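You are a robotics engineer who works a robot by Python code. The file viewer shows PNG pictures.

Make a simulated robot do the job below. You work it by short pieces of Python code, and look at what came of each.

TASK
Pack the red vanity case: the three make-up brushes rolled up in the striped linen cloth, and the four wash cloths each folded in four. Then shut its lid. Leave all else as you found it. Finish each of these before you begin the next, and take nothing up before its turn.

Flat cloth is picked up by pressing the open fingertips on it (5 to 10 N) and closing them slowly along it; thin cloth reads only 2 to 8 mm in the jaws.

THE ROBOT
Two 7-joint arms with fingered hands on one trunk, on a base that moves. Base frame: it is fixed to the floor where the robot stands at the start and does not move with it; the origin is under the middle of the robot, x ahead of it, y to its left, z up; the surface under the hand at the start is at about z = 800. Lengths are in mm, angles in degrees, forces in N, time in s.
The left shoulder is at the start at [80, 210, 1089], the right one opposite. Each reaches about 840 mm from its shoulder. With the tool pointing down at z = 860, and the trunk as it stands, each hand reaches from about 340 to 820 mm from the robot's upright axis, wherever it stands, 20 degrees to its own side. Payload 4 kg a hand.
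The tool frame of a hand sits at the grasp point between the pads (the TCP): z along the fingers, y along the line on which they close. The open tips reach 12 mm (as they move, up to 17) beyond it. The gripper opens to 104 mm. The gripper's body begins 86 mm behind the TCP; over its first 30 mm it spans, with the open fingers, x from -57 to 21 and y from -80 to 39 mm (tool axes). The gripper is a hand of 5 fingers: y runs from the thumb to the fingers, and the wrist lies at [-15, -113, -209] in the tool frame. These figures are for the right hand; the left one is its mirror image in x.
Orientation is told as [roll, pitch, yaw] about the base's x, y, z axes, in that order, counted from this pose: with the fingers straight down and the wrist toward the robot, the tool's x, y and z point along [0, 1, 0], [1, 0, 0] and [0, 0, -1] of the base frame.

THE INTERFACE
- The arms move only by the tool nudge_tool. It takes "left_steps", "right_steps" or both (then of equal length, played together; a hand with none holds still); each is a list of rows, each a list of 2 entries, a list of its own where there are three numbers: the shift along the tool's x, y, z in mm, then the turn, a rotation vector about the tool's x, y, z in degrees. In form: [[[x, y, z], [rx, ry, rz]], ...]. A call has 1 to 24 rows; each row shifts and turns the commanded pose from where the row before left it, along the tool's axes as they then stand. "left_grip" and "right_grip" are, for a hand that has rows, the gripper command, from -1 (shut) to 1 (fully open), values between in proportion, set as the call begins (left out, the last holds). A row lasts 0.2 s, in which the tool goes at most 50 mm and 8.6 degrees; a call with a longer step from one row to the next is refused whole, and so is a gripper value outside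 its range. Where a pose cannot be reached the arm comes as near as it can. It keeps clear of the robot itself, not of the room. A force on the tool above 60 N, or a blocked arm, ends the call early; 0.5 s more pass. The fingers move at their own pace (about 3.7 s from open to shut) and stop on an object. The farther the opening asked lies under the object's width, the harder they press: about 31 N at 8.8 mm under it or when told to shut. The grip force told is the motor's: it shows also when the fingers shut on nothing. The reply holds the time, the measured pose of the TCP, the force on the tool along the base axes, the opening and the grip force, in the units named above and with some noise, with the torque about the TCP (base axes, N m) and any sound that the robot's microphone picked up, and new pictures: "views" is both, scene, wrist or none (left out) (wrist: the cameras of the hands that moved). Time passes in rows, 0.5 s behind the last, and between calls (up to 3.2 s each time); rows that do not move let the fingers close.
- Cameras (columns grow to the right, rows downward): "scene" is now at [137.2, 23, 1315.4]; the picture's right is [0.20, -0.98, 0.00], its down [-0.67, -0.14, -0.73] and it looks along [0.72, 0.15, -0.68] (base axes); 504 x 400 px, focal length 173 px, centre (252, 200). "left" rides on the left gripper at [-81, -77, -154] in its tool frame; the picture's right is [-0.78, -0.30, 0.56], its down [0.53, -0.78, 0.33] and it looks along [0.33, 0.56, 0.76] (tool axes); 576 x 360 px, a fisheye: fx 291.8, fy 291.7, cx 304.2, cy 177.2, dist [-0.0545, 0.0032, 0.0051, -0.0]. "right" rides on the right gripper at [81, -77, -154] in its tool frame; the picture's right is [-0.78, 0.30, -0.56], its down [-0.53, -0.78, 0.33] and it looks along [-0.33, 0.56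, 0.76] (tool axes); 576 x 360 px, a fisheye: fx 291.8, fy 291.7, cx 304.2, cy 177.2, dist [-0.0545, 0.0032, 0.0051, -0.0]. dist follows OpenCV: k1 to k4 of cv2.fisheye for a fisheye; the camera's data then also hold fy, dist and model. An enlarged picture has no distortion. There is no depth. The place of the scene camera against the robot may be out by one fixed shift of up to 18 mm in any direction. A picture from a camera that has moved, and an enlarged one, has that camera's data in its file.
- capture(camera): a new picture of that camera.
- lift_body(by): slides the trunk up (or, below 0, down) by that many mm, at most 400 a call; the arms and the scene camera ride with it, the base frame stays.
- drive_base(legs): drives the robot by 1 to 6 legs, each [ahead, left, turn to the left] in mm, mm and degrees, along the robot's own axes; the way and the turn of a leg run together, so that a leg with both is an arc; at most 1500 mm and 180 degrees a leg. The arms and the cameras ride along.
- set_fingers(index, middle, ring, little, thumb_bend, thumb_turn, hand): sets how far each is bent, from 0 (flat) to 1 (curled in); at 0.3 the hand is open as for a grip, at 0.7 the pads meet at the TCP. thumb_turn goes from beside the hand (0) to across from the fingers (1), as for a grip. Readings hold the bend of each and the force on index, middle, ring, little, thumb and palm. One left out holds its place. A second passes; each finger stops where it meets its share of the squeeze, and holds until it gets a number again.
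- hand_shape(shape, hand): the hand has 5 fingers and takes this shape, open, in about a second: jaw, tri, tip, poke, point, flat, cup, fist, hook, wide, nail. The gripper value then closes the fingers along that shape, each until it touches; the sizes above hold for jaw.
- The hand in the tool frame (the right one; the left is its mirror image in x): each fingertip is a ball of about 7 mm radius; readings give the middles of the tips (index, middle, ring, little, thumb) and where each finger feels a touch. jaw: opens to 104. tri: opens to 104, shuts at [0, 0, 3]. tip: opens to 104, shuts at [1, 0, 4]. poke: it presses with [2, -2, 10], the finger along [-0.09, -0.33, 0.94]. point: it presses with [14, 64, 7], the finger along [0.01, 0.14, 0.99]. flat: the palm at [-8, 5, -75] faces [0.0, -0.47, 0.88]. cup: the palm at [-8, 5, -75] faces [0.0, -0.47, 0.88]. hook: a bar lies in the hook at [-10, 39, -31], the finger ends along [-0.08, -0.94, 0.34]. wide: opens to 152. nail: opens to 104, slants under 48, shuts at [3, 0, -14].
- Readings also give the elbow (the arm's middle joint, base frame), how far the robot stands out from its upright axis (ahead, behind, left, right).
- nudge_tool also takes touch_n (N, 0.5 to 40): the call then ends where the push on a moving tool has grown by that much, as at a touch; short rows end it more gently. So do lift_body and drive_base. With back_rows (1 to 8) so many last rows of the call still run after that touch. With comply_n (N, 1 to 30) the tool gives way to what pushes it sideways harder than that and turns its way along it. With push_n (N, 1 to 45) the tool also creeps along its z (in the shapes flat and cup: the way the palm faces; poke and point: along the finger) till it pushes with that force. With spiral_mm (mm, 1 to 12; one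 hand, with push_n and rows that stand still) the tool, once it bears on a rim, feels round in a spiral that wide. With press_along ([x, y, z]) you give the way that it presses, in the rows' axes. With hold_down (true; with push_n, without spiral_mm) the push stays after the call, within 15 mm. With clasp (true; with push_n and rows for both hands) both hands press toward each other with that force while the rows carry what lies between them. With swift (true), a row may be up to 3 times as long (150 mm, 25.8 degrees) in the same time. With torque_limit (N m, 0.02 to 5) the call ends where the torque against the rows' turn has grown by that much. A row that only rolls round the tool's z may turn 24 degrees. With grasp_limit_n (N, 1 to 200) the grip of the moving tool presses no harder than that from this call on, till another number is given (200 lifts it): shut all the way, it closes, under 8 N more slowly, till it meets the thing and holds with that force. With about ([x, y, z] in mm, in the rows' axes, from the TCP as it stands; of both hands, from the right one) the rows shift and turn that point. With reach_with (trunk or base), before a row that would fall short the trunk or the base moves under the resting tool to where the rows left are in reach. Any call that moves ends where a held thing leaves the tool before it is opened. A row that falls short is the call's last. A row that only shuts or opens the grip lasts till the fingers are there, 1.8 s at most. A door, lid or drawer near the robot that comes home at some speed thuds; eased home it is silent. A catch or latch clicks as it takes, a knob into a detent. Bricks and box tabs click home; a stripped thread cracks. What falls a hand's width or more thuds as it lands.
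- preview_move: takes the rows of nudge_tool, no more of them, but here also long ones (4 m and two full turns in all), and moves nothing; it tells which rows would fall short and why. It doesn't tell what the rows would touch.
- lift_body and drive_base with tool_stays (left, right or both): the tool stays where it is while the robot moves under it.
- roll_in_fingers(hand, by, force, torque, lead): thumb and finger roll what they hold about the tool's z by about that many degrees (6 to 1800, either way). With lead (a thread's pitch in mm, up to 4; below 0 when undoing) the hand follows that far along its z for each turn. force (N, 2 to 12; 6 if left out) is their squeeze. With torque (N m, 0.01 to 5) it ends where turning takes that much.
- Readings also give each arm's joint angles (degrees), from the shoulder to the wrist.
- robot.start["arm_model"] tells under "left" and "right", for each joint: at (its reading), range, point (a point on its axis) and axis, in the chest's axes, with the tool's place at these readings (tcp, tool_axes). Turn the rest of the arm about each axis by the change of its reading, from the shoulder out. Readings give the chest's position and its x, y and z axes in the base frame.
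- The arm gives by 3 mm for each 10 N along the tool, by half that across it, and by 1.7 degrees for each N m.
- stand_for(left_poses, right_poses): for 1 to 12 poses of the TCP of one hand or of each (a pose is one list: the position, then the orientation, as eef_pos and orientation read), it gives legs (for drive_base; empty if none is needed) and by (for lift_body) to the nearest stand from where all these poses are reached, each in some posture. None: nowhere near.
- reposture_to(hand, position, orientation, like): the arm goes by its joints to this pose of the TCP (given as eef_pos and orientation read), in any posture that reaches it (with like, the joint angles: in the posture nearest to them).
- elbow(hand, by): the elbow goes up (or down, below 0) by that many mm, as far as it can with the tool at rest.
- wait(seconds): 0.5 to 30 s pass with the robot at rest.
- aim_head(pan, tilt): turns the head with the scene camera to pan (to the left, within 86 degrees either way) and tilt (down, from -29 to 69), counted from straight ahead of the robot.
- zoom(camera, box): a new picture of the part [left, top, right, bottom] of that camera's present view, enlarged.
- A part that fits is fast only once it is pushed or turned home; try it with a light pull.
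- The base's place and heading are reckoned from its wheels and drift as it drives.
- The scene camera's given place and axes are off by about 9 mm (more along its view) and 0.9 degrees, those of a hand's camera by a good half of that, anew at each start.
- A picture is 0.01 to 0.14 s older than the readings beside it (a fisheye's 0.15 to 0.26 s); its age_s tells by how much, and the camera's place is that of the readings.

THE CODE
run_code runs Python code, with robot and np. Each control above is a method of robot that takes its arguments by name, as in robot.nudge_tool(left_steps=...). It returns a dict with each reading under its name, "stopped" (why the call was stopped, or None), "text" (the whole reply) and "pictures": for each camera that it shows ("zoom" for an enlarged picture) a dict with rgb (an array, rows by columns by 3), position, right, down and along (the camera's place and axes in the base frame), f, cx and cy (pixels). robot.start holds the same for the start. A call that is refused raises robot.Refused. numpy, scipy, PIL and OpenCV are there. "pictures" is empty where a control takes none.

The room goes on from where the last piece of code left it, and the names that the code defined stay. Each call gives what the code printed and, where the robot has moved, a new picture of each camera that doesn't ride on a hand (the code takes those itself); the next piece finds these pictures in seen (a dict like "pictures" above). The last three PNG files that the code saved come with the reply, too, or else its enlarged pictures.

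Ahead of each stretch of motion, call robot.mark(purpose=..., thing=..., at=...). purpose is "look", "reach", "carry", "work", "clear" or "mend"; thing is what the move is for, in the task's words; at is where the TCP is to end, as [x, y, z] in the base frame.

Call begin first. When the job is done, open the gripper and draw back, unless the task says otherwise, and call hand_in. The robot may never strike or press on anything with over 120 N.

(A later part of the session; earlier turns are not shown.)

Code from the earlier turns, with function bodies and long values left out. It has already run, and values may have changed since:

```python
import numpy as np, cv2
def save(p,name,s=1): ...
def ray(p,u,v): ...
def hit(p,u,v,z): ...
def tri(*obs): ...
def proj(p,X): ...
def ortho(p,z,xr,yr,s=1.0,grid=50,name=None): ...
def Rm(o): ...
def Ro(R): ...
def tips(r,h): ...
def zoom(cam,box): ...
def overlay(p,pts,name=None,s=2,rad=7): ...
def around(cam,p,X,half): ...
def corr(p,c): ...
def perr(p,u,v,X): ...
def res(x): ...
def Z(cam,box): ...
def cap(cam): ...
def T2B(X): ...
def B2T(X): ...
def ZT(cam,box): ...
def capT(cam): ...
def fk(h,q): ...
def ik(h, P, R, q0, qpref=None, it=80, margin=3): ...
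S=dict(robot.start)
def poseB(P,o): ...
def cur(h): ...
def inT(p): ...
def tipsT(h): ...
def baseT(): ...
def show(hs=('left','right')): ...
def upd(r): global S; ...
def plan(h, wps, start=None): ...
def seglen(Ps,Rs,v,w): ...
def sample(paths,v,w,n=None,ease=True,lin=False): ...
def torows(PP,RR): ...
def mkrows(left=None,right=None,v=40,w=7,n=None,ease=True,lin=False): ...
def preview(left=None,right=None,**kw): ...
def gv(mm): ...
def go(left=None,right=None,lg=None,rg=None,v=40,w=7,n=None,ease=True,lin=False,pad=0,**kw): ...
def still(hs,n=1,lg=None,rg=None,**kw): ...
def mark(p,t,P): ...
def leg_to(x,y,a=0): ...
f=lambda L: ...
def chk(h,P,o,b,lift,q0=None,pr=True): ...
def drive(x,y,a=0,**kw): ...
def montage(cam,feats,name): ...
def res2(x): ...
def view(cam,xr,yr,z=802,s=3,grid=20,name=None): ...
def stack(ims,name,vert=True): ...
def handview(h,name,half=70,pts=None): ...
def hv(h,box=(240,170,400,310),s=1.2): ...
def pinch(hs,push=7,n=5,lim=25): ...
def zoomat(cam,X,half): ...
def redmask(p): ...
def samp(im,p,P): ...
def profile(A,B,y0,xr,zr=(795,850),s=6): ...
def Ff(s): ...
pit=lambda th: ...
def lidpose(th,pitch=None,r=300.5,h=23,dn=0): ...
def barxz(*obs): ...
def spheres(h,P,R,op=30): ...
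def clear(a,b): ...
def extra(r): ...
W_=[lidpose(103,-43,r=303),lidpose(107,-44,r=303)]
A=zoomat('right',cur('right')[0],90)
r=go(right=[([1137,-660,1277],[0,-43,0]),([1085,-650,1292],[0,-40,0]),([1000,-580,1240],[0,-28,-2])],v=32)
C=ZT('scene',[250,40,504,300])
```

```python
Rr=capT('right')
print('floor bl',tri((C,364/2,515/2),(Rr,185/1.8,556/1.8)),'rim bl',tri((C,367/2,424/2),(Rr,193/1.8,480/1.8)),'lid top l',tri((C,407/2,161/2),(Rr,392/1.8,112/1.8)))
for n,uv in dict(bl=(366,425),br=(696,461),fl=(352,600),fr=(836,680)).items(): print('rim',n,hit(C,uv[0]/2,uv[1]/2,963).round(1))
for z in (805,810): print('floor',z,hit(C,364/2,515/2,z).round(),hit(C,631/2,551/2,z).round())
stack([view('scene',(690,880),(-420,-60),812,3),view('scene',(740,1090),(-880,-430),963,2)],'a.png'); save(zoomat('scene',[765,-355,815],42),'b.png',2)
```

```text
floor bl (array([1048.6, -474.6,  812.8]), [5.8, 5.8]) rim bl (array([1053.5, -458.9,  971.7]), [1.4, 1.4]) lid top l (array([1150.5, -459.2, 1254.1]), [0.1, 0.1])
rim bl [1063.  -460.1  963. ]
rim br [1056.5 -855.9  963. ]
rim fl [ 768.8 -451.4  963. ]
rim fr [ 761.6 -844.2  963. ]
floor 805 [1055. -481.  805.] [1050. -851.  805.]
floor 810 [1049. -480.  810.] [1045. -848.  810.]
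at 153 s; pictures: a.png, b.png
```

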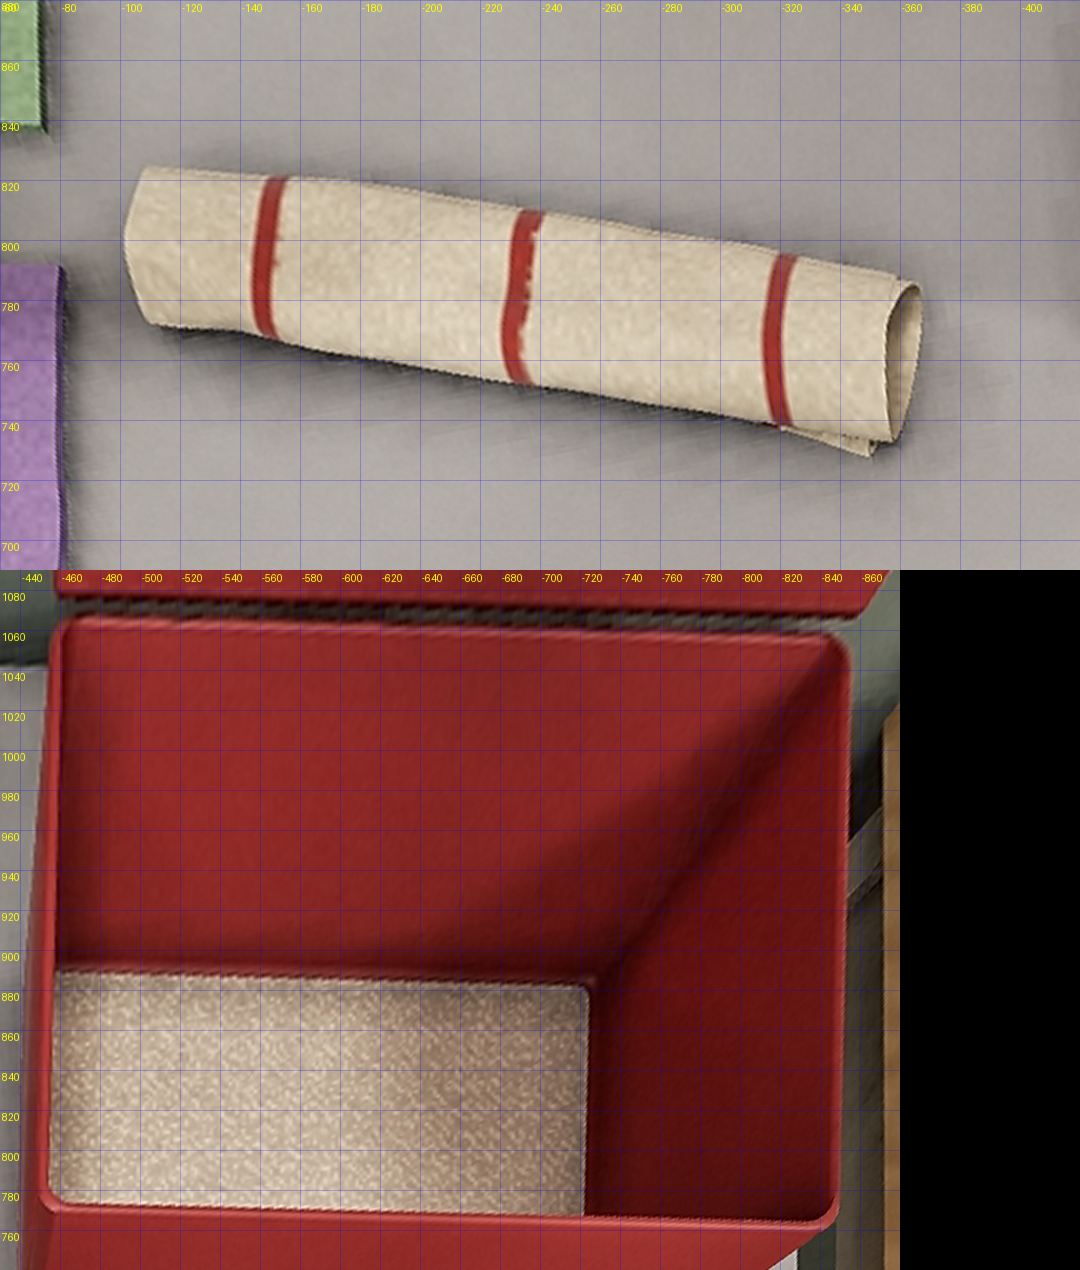

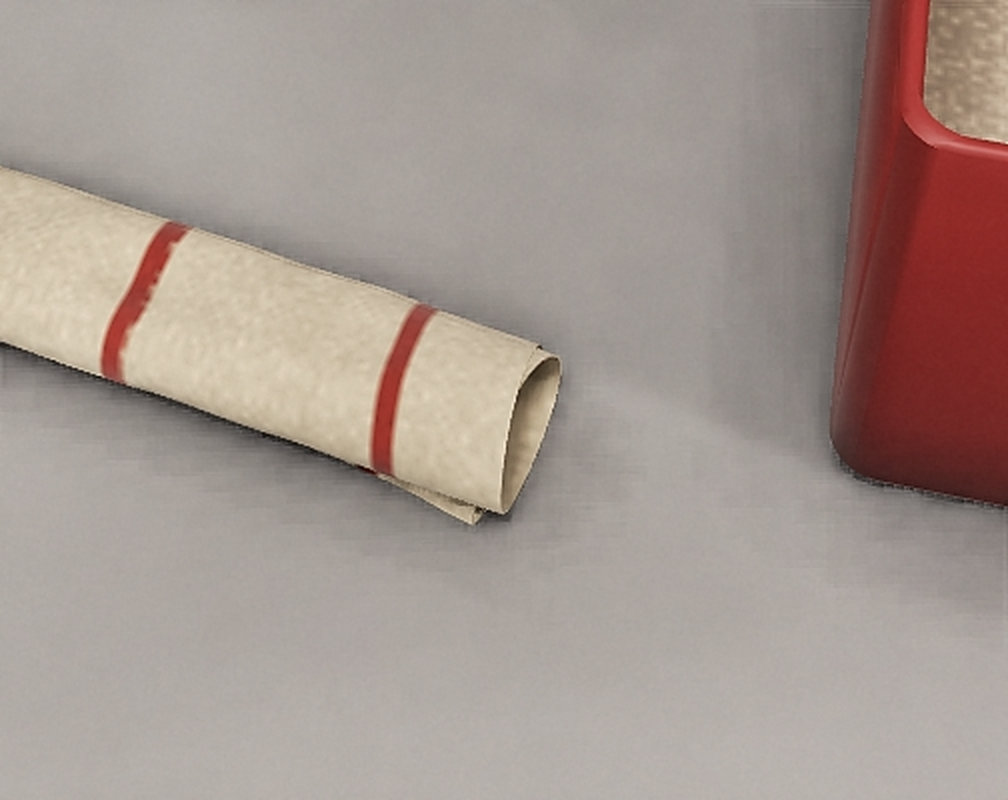

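```python
mark('reach','roll of brushes',[780,-224,813])
Rw=[([880,-400,1100],[0,-10,-6]),([790,-245,930],[0,0,-8]),([780,-224,855],[0,0,-8])]
Lw=[([735,20,976],[0,0,0]),([705,80,980],[0,0,0]),([700,90,980],[0,0,0])]
r=preview(left=Lw,right=Rw)
if 'every row' in r['text']:
    go(left=Lw,right=Rw,rg=72,v=42); show()
    stack([view('right',(700,860),(-400,-80),812,3)],'a.png')
```

```text
every row is in reach
left fingertips at the last pose, as now bent (base frame): [[686.0, 247.0, 976.0], [683.0, 263.0, 976.0], [680.0, 278.0, 980.0], [678.0, 293.0, 992.0], [639.0, 241.0, 977.0]]
right fingertips at the last pose, as now bent (base frame): [[849.0, -31.0, 851.0], [850.0, -48.0, 851.0], [853.0, -65.0, 855.0], [856.0, -80.0, 867.0], [772.0, -44.0, 853.0]]
left [699.9  90.3 980.6] [ 0.1  0.  -0.2] open 31.1 gf 0.2 F [ 0.7 -2.2 -1.4] ff [0.1, 0.0, 0.1, 0.1, 0.1, 0.0] q [75, 51, -25, 94, 50, -105, -23] el [426.   8. 956.]
right [ 780.2 -223.3  854.7] [-0.2  0.  -8.3] open 67.9 gf 0.1 F [-0.7 -0.   1.1] ff [0.0, 0.1, 0.0, 0.0, 0.1, 0.0] q [-26, 78, -90, 56, 43, -85, 94] el [ 643. -519. 1099.]
t 156.4 base [ 291.8 -418.8   -0.7] chest z 1160.2 stopped None
at 156 s; pictures: scene, a.png
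```

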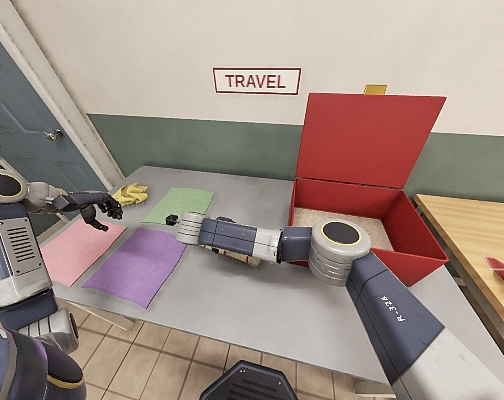

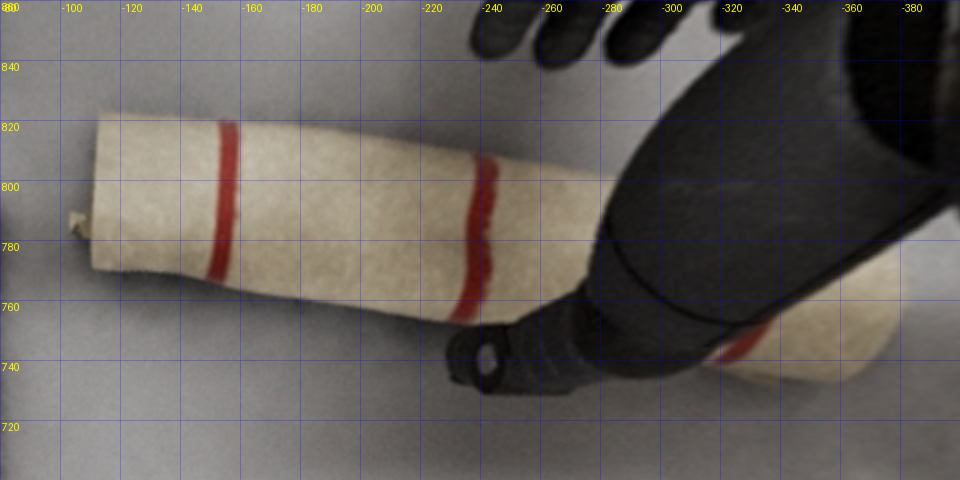

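```python
go(right=[([781,-226,813.3],[0,0,-8])],v=14)
still(['right'],n=8,rg=0,grasp_limit_n=11); show(['right']); print(S['right_fingertips'])
save(zoomat('right',[780,-220,815],120),'a.png',1.6)
mark('carry','roll of brushes into the vanity case',[1005,-650,826])
go(right=[([781,-227,840],[0,0,-8]),([785,-240,910],[0,0,-6])],v=18); show(['right'])
save(zoomat('right',[785,-235,900],130),'b.png',1.6); save(zoomat('scene',[785,-240,890],60),'c.png',2)
```

```text
right [ 781.  -224.9  818.3] [ 0.4  0.2 -7.8] open 3.0 gf 10.4 F [ 0.2 -1.3  9.9] ff [0.5, 0.3, 0.0, 0.0, 0.7, 0.0] q [-26, 74, -91, 54, 40, -80, 95] el [ 638. -521. 1078.]
t 162.6 base [ 291.8 -418.7   -0.7] chest z 1160.2 stopped None
[[6.5, 1.8, 3.9], [-12.0, 1.0, 3.9], [-27.2, 0.9, 0.3], [-43.0, 1.6, -12.0], [1.4, -32.2, 3.7]]
right [ 785.3 -240.9  904.1] [-0.3 -0.1 -6.4] open 0.7 gf 11.3 F [ 0.9 -0.1 -1.3] ff [0.7, 0.2, 0.0, 0.0, 0.2, 0.0] q [-21, 83, -88, 63, 46, -89, 91] el [ 656. -542. 1121.]
t 165.4 base [ 291.8 -418.8   -0.7] chest z 1159.3 stopped None
at 166 s; pictures: scene, a.png, b.png, c.png
```

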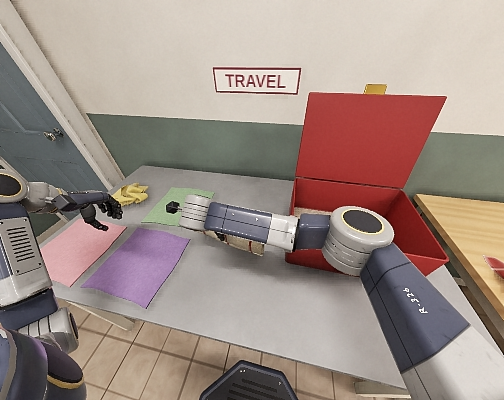

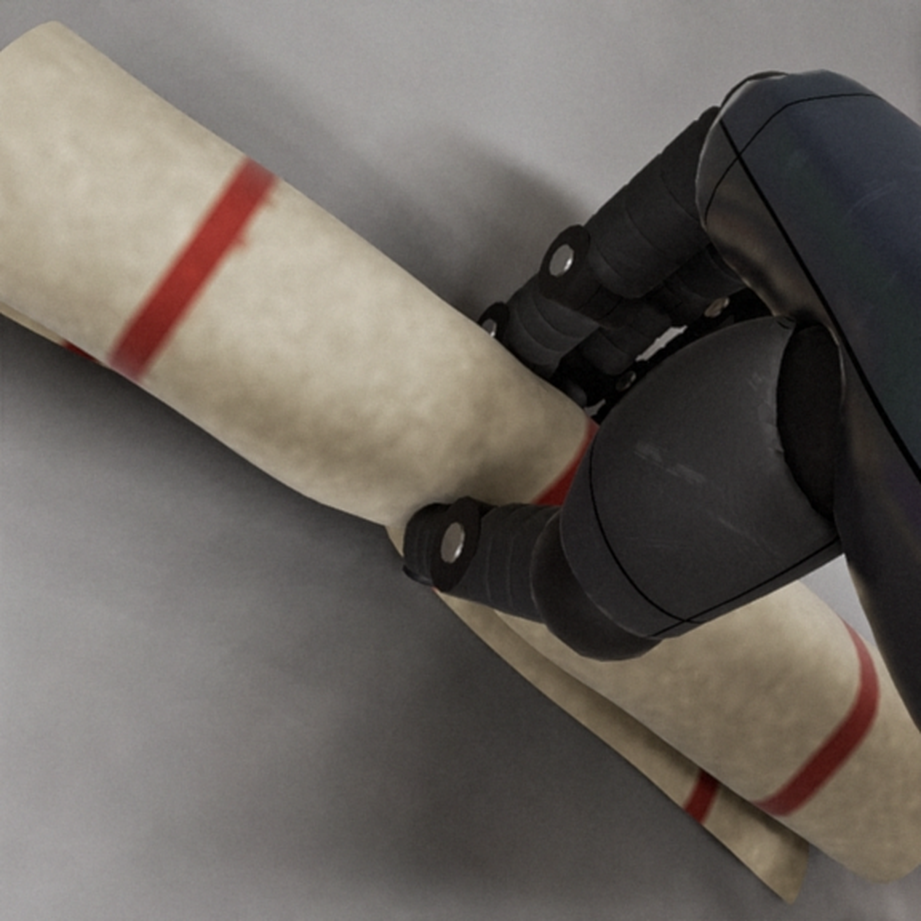

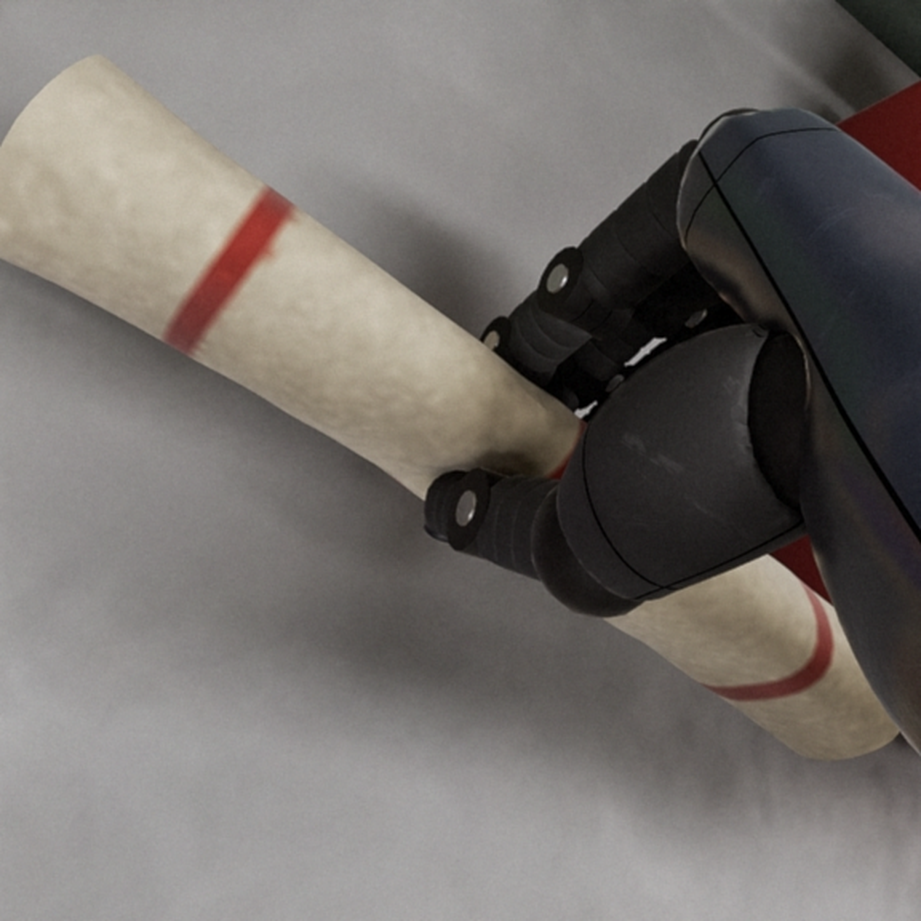

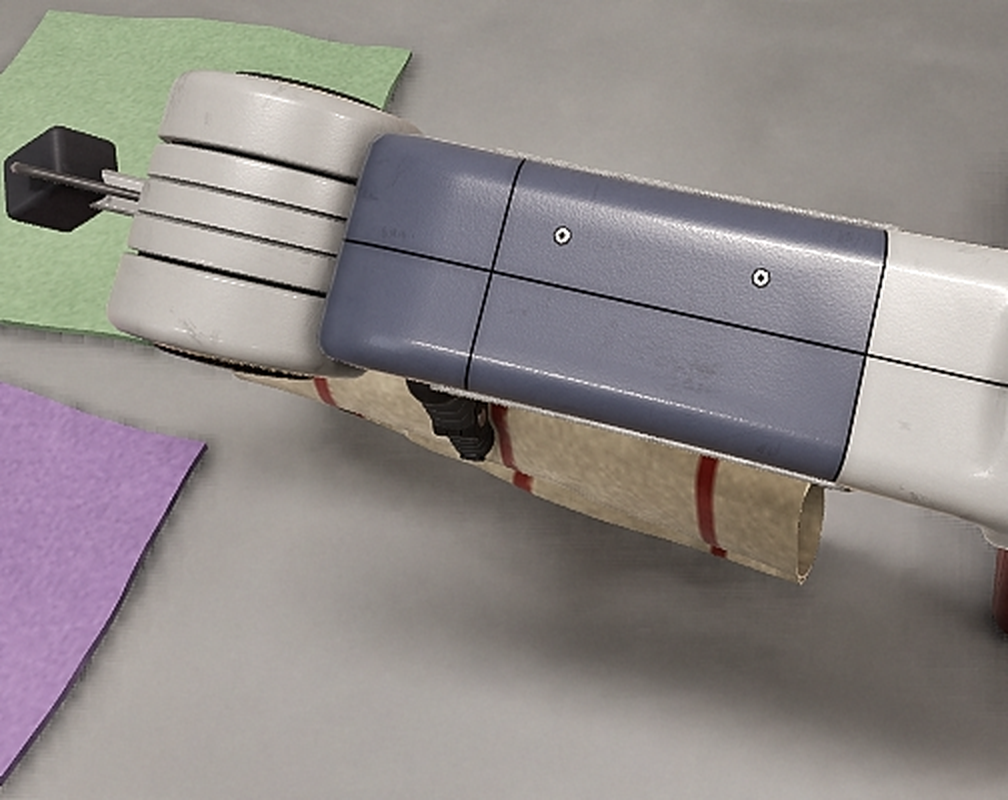

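```python
Rw=[([800,-275,1010],[0,0,-4]),([860,-450,1060],[0,0,-2]),([925,-615,1040],[0,0,-1]),([940,-645,960],[0,0,-1]),([945,-646,885],[0,0,-1])]
r=preview(right=Rw+[([994,-646,828],[0,-3,-1])])
go(right=Rw,v=34); show(['right'])
save(capT('right'),'b.png',1.8); save(ZT('scene',[270,140,460,291]),'c.png',2)
```

```text
every row is in reach
right fingertips at the last pose, as now bent (base frame): [[1116.0, -397.0, 824.0], [1120.0, -415.0, 824.0], [1123.0, -430.0, 828.0], [1126.0, -445.0, 840.0], [1090.0, -408.0, 823.0]]
right [ 947.2 -645.5  884.8] [ 0.2  0.1 -0.6] open 0.7 gf 11.1 F [ 1.2 -1.6 -0.6] ff [0.6, 0.2, 0.0, 0.0, 0.2, 0.0] q [38, 74, -81, 70, 52, -61, 35] el [ 581. -822. 1073.]
t 170.4 base [ 291.8 -418.8   -0.7] chest z 1159.1 stopped None
at 171 s; pictures: scene, b.png, c.png
```

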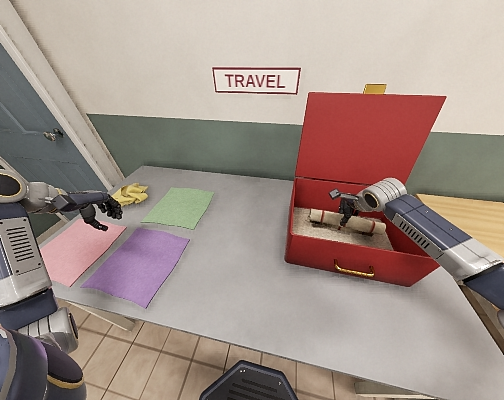

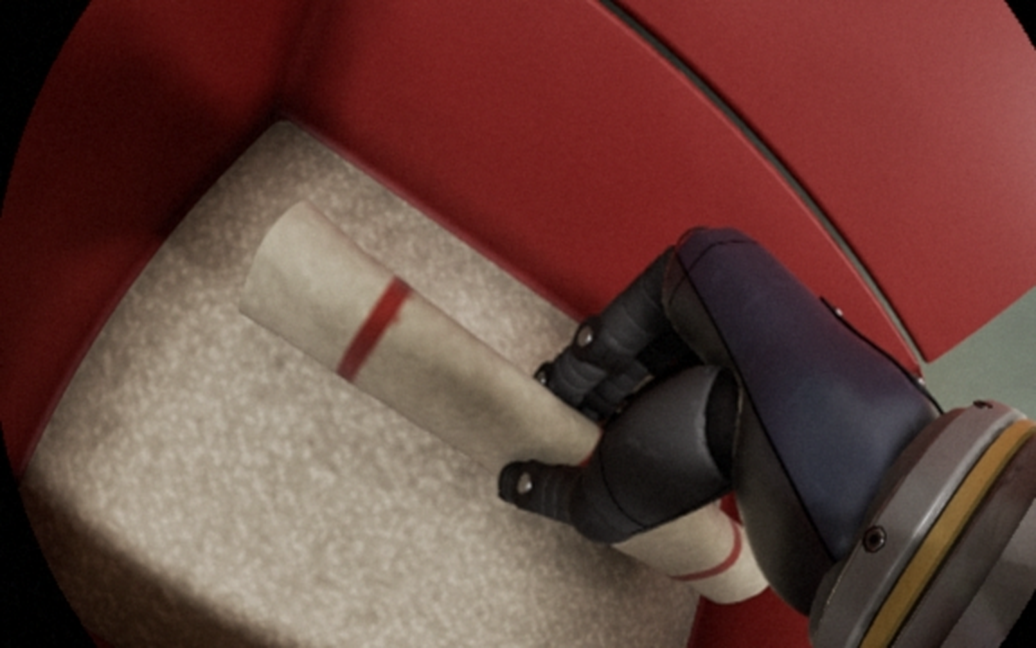

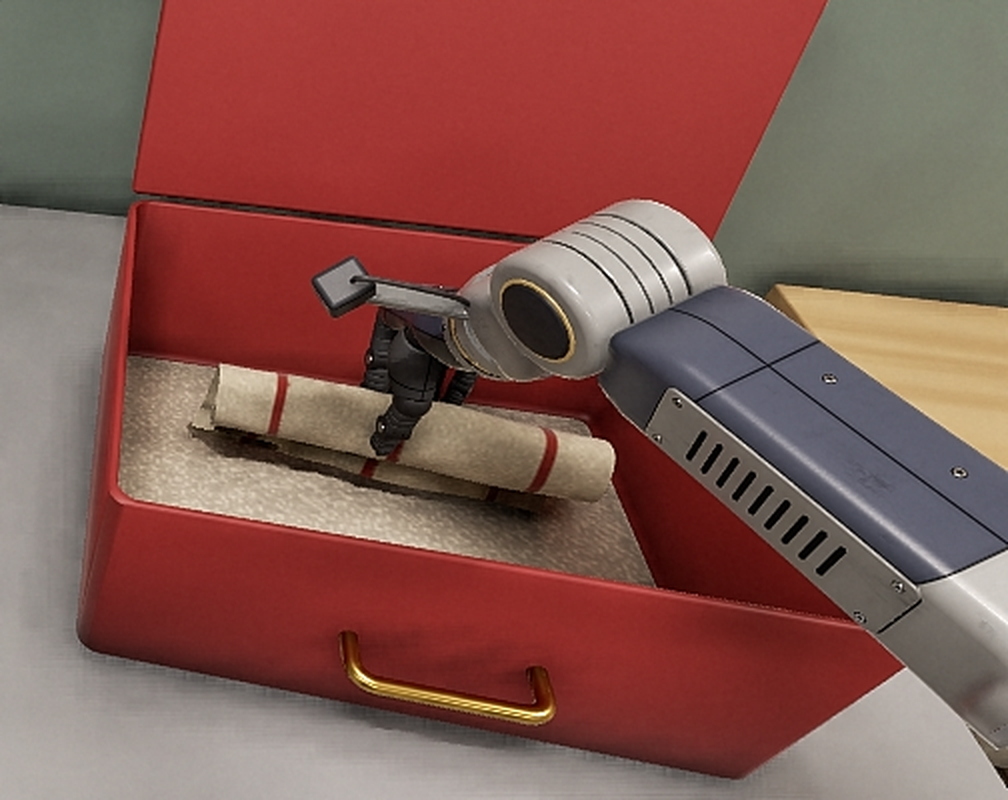

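```python
C=ZT('scene',[270,140,460,291]); Rr=capT('right')
print('floor back edge',barxz((C,200/2,358/2),(Rr,440/1.8,228/1.8)))
def hitx(p,u,v,x):
    o,d=ray(p,u,v); return (o+d*(x-o[0])/d[0]).round()
for x in (945,960): print(hitx(C,368/2,477/2,x),hitx(C,190/2,432/2,x),hitx(C,490/2,502/2,x))
save(zoomat('scene',[950,-640,850],42),'a.png',2)
```

```text
floor back edge [1025.2  840.9]
[ 945. -659.  814.] [ 945. -522.  837.] [ 945. -748.  805.]
[ 960. -666.  797.] [ 960. -526.  821.] [ 960. -759.  788.]
at 171 s; pictures: a.png
```

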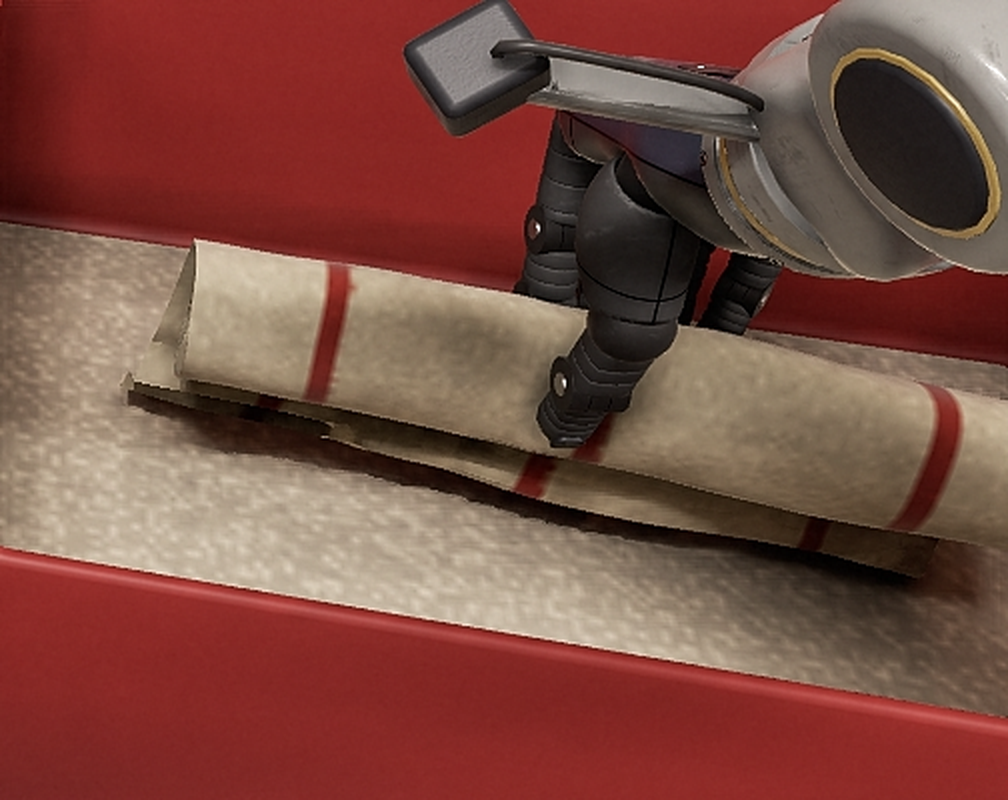

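```python
go(right=[([962,-646,868],[0,-1,-1]),([985,-646,848],[0,-4,-1]),([996,-646,836],[0,-6,-1])],v=14); show(['right'])
r=go(right=[([997,-646,818],[0,-6,-1])],n=5,ease=False,touch_n=5); show(['right'])
save(zoomat('scene',[985,-640,830],50),'a.png',2); save(capT('right'),'b.png',1.8)
```

```text
right [ 995.8 -646.   837. ] [ 0.  -5.9 -1. ] open 0.7 gf 11.6 F [-0.5 -1.8  1. ] ff [0.8, 0.1, 0.0, 0.0, 0.3, 0.0] q [32, 69, -81, 57, 45, -48, 34] el [ 594. -795. 1048.]
t 172.2 base [ 291.8 -418.8   -0.7] chest z 1159.1 stopped None
STOP: stopped in row 4 (right hand): the force on the tool changed by as much as was asked; the commanded pose now lies on the row's line, as far along as the tool got
right [ 997.  -645.5  831. ] [-0.  -5.8 -1.1] open 0.7 gf 11.7 F [0.2 1.  2.6] ff [0.7, 0.3, 0.0, 0.0, 0.1, 0.1] q [32, 68, -81, 56, 44, -47, 34] el [ 593. -791. 1045.]
t 173.6 base [ 291.8 -418.8   -0.7] chest z 1159.1 stopped stopped in row 4 (right hand): the force on the tool changed by as much as was asked; the commanded pose now lies on the row's line, as far along as the tool got
at 174 s; pictures: scene, a.png, b.png
```

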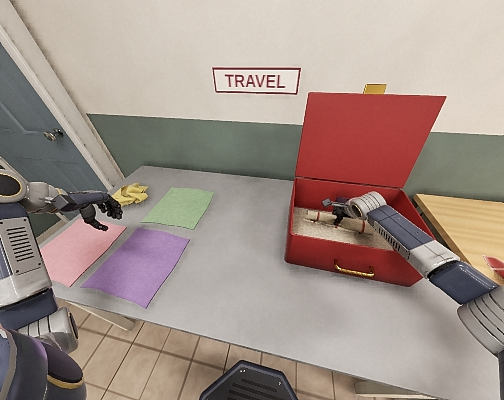

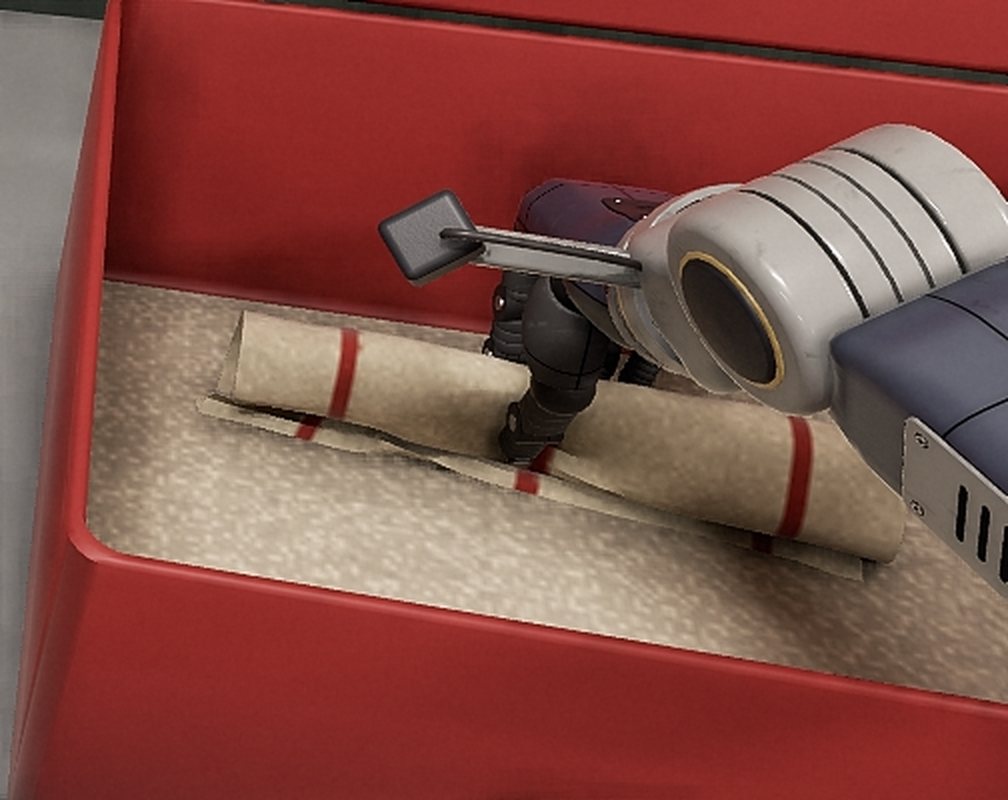

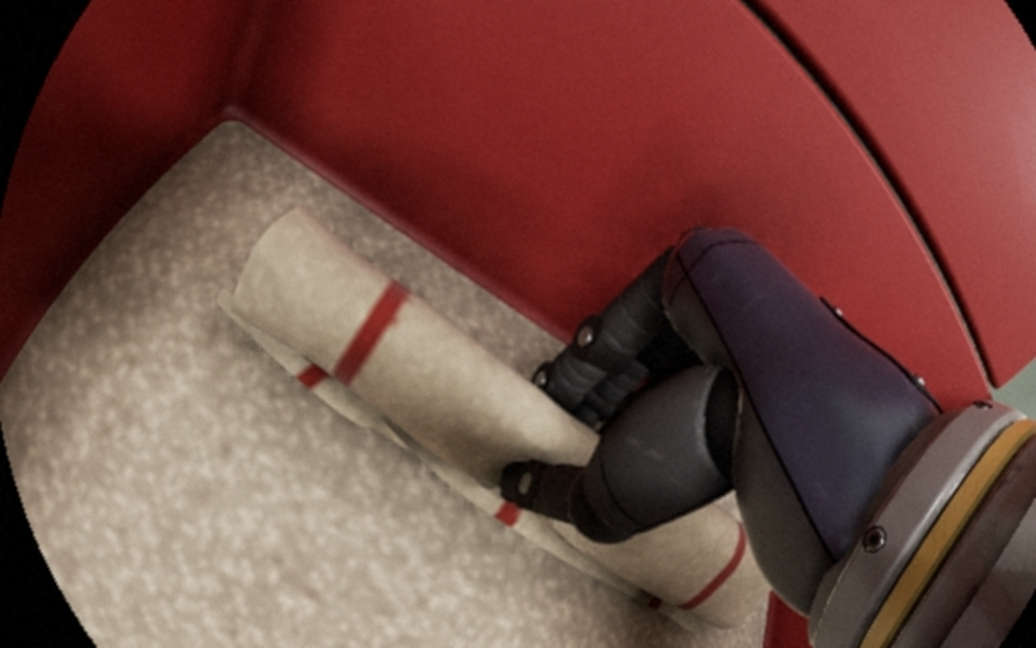

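```python
mark('clear','roll of brushes',[930,-600,1060])
go(right=[([981,-645.5,831],[0,-6,-1])],n=8,ease=False,rg=58,pad=1); show(['right']); print(S['right_fingertips'])
go(right=[([978,-645,870],[0,-5,-1]),([960,-640,960],[0,-2,-1])],v=30); show(['right'])
save(zoomat('scene',[985,-640,830],50),'a.png',2); view('right',(880,1070),(-830,-460),815,2.8,name='b.png')
```

```text
right [ 980.6 -645.4  830.4] [ 0.  -6.3 -1.1] open 57.0 gf 0.1 F [-0.1 -1.3  1.4] ff [0.0, 0.0, 0.1, 0.0, 0.0, 0.0] q [35, 67, -82, 62, 41, -49, 37] el [ 582. -802. 1038.]
t 175.8 base [ 291.8 -418.8   -0.7] chest z 1159.1 stopped None
[[4.6, 36.6, 4.3], [-11.4, 35.5, 3.3], [-27.3, 37.0, 0.2], [-41.7, 39.0, -11.8], [0.4, -36.7, 3.7]]
right [ 959.2 -639.7  960.2] [-0.  -2.2 -1.1] open 57.0 gf 0.0 F [ 0.5 -0.7  0.4] ff [0.0, 0.0, 0.0, 0.1, 0.0, 0.0] q [36, 80, -74, 70, 54, -68, 34] el [ 594. -818. 1104.]
t 177.4 base [ 291.8 -418.8   -0.7] chest z 1159.2 stopped None
at 177 s; pictures: scene, a.png, b.png
```

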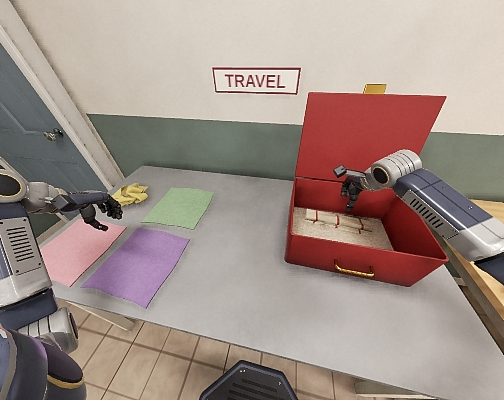

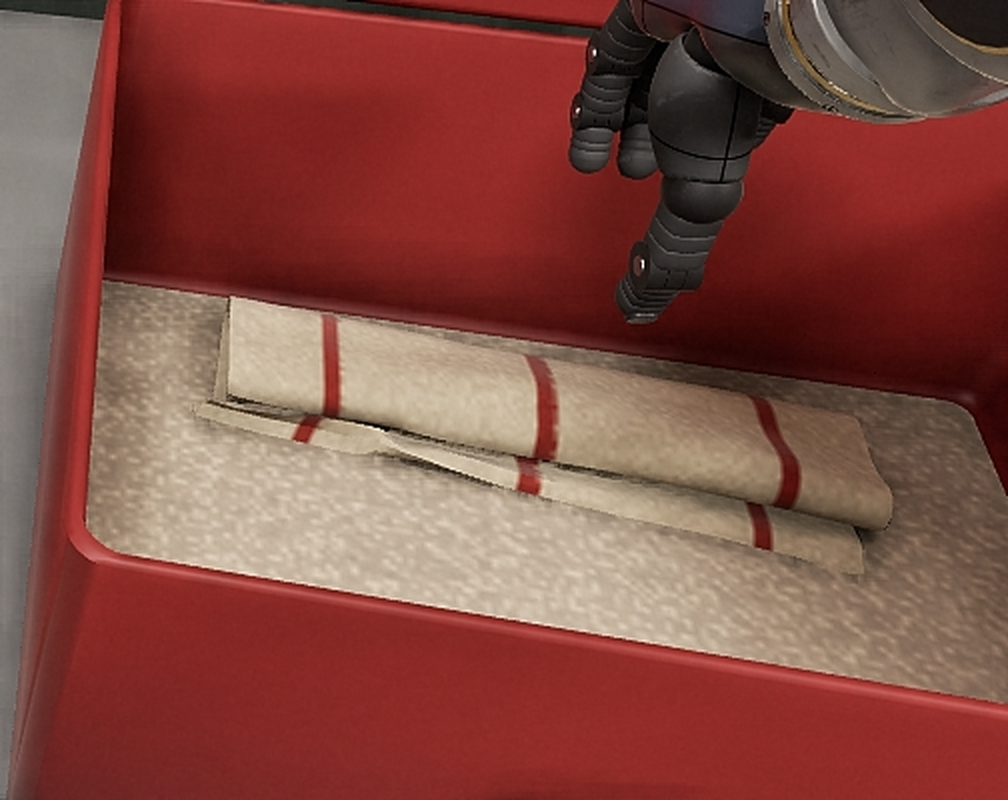

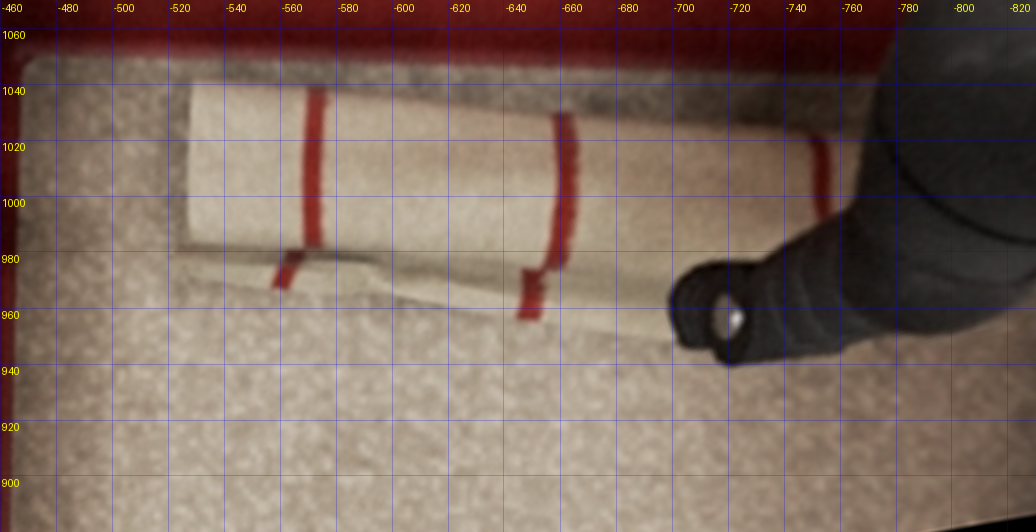

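```python
A=zoomat('scene',[985,-640,830],50); Rr=capT('right')
def o2p(p,x,y,z): return tuple(proj(p,np.array([x,y,z],float)))
print(tri((A,528/2,493/2),(Rr,*o2p(Rr,956,-649,815))),tri((A,301/2,441/2),(Rr,*o2p(Rr,967,-560,815))),tri((A,229/2,298/2),(Rr,*o2p(Rr,1041,-529,815))),tri((A,228/2,398/2),(Rr,*o2p(Rr,983,-528,815))))
B=zoomat('right',[995,-600,820],90); save(B,'b.png',1.6)
stack([profile(A,B,-571,(950,1060),(795,850),7)],'a.png')
```

```text
(array([ 957.9, -651.4,  807.6]), [0.0, 0.0]) (array([ 968.6, -560.7,  808.8]), [0.6, 0.6]) (array([1036. , -530.2,  823.3]), [0.7, 0.7]) (array([ 982.2, -529.2,  815.4]), [1.3, 1.3])
at 177 s; pictures: b.png, a.png
```

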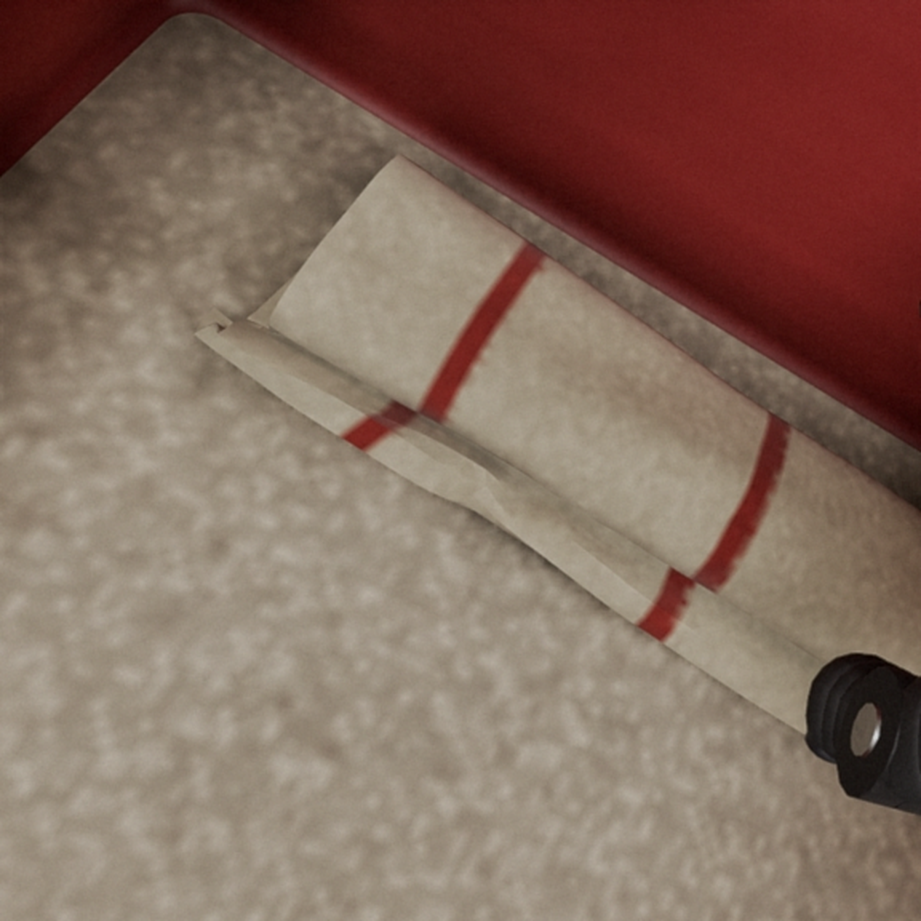

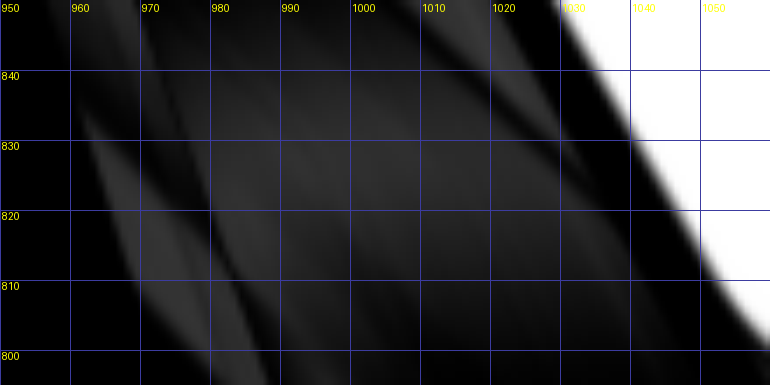

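```python
mark('work','roll of brushes: roll it over its tail',[930,-643,832])
go(right=[([976,-648,875],[0,-3,-4]),([979,-649,840],[0,-4,-4.5])],v=30)
r=go(right=[([979,-649,826],[0,-4,-4.5])],n=5,ease=False,touch_n=5); show(['right'])
P,_=cur('right'); z=P[2]-1.0
go(right=[([955,-647,z+1],[0,-3,-4.5]),([932,-645,z+1],[0,-2,-4.5])],v=7); show(['right'])
save(zoomat('scene',[965,-640,830],50),'a.png',2); save(zoomat('right',[965,-610,820],110),'b.png',1.6)
```

```text
STOP: stopped in row 5 (right hand): the force on the tool changed by as much as was asked; the commanded pose now lies on the row's line, as far along as the tool got
right [ 980.1 -648.4  830.5] [-0.2 -4.2 -4.6] open 57.5 gf 0.0 F [ 0.5 -0.7  2. ] ff [0.0, 0.1, 0.0, 0.0, 0.0, 0.1] q [33, 68, -82, 61, 41, -52, 40] el [ 589. -798. 1044.]
t 180.7 base [ 291.8 -418.8   -0.7] chest z 1159.0 stopped stopped in row 5 (right hand): the force on the tool changed by as much as was asked; the commanded pose now lies on the row's line, as far along as the tool got
right [ 931.  -645.3  830.9] [-0.1 -2.  -4.6] open 57.5 gf 0.1 F [2.  0.4 2.3] ff [0.0, 0.1, 0.0, 0.0, 0.0, 0.1] q [40, 65, -83, 74, 39, -59, 43] el [ 562. -819. 1032.]
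t 182.6 base [ 291.8 -418.8   -0.7] chest z 1159.0 stopped None
at 183 s; pictures: scene, a.png, b.png
```

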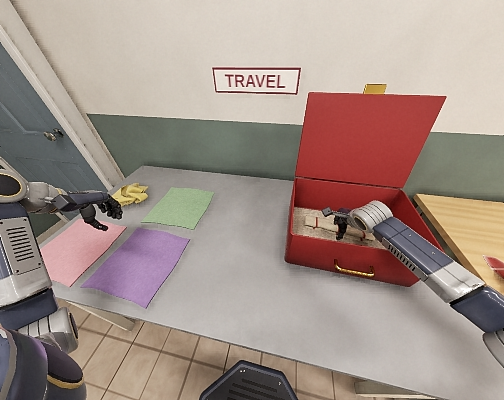

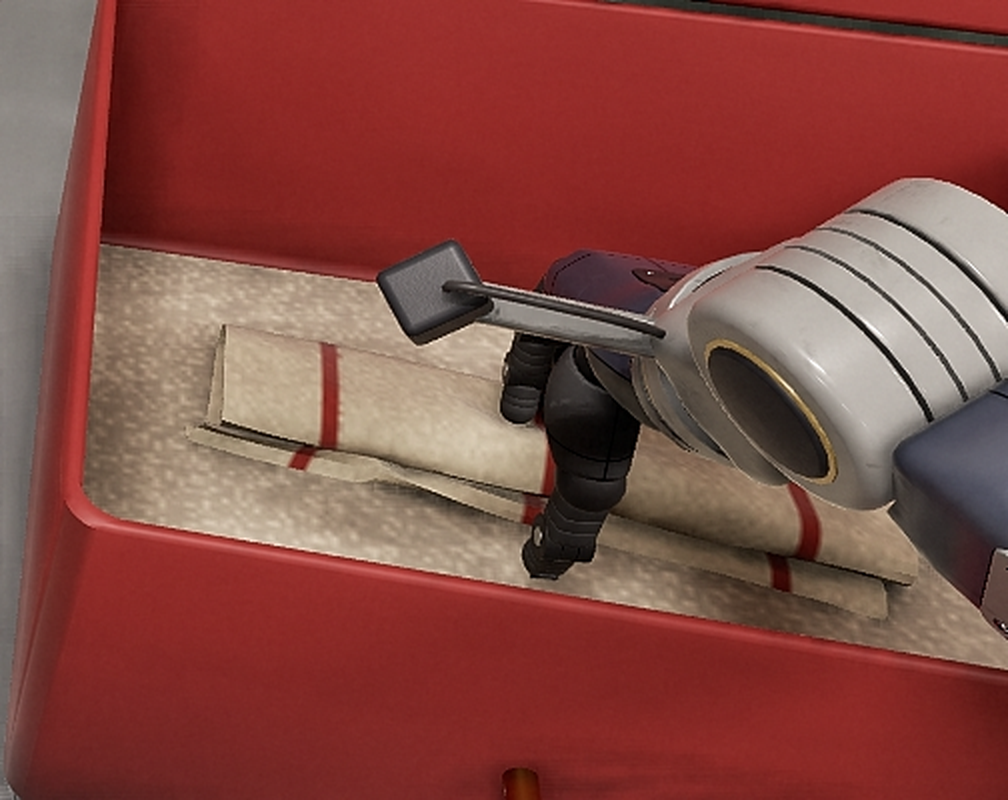

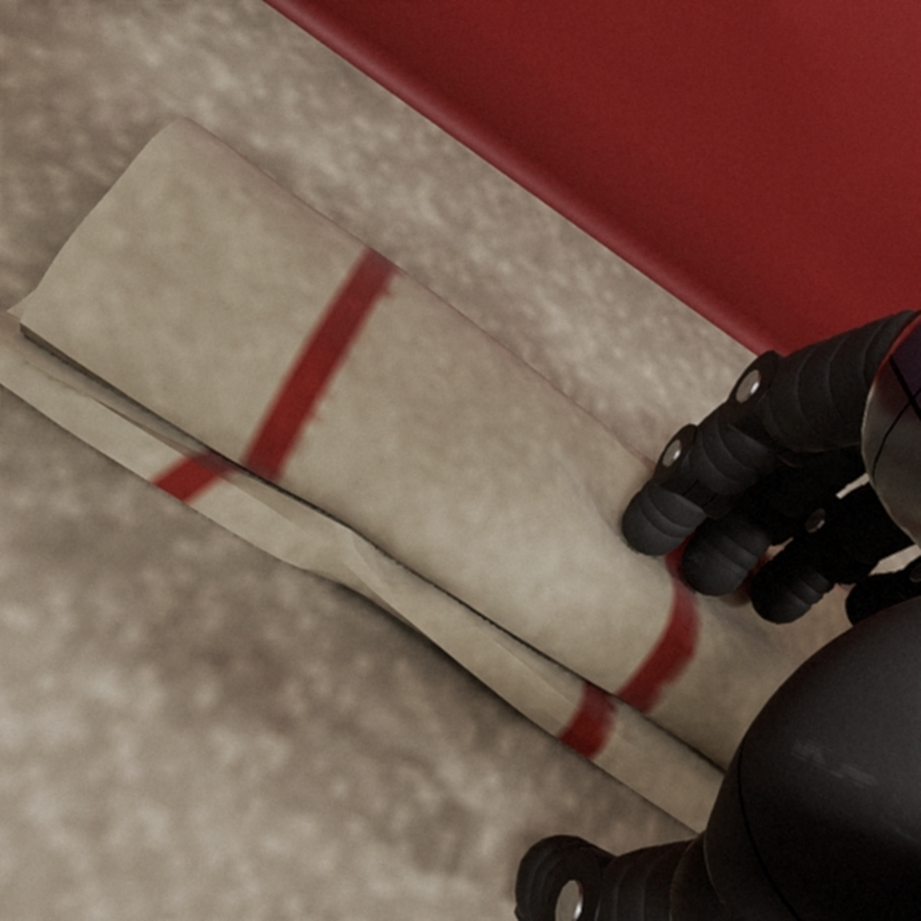

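```python
mark('mend','roll of brushes: slide it back to the rear wall',[981,-648,831])
go(right=[([982,-648,z+1.5],[0,-4,-3])],v=9); show(['right'])
mark('clear','roll of brushes',[860,-520,1050])
go(right=[([981,-648,860],[0,-4,-3]),([955,-635,970],[0,-2,-1])],v=34); show(['right'])
save(zoomat('scene',[985,-640,830],50),'a.png',2); view('right',(880,1070),(-830,-460),815,2.8,name='b.png')
```

```text
right [ 982.2 -647.8  830. ] [ 0.1 -3.6 -3.1] open 57.5 gf 0.2 F [ 1.1  1.3 -0.9] ff [0.0, 0.0, 0.0, 0.0, 0.0, 0.0] q [33, 68, -80, 59, 44, -52, 36] el [ 589. -796. 1042.]
t 184.5 base [ 291.8 -418.7   -0.7] chest z 1158.5 stopped None
right [ 954.1 -635.4  969.3] [ 0.  -2.3 -0.6] open 57.5 gf 0.0 F [ 1.  -1.3 -0.1] ff [0.0, 0.1, 0.1, 0.0, 0.0, 0.1] q [36, 81, -74, 72, 55, -69, 35] el [ 594. -820. 1108.]
t 186.8 base [ 291.8 -418.8   -0.7] chest z 1159.0 stopped None
at 187 s; pictures: scene, a.png, b.png
```

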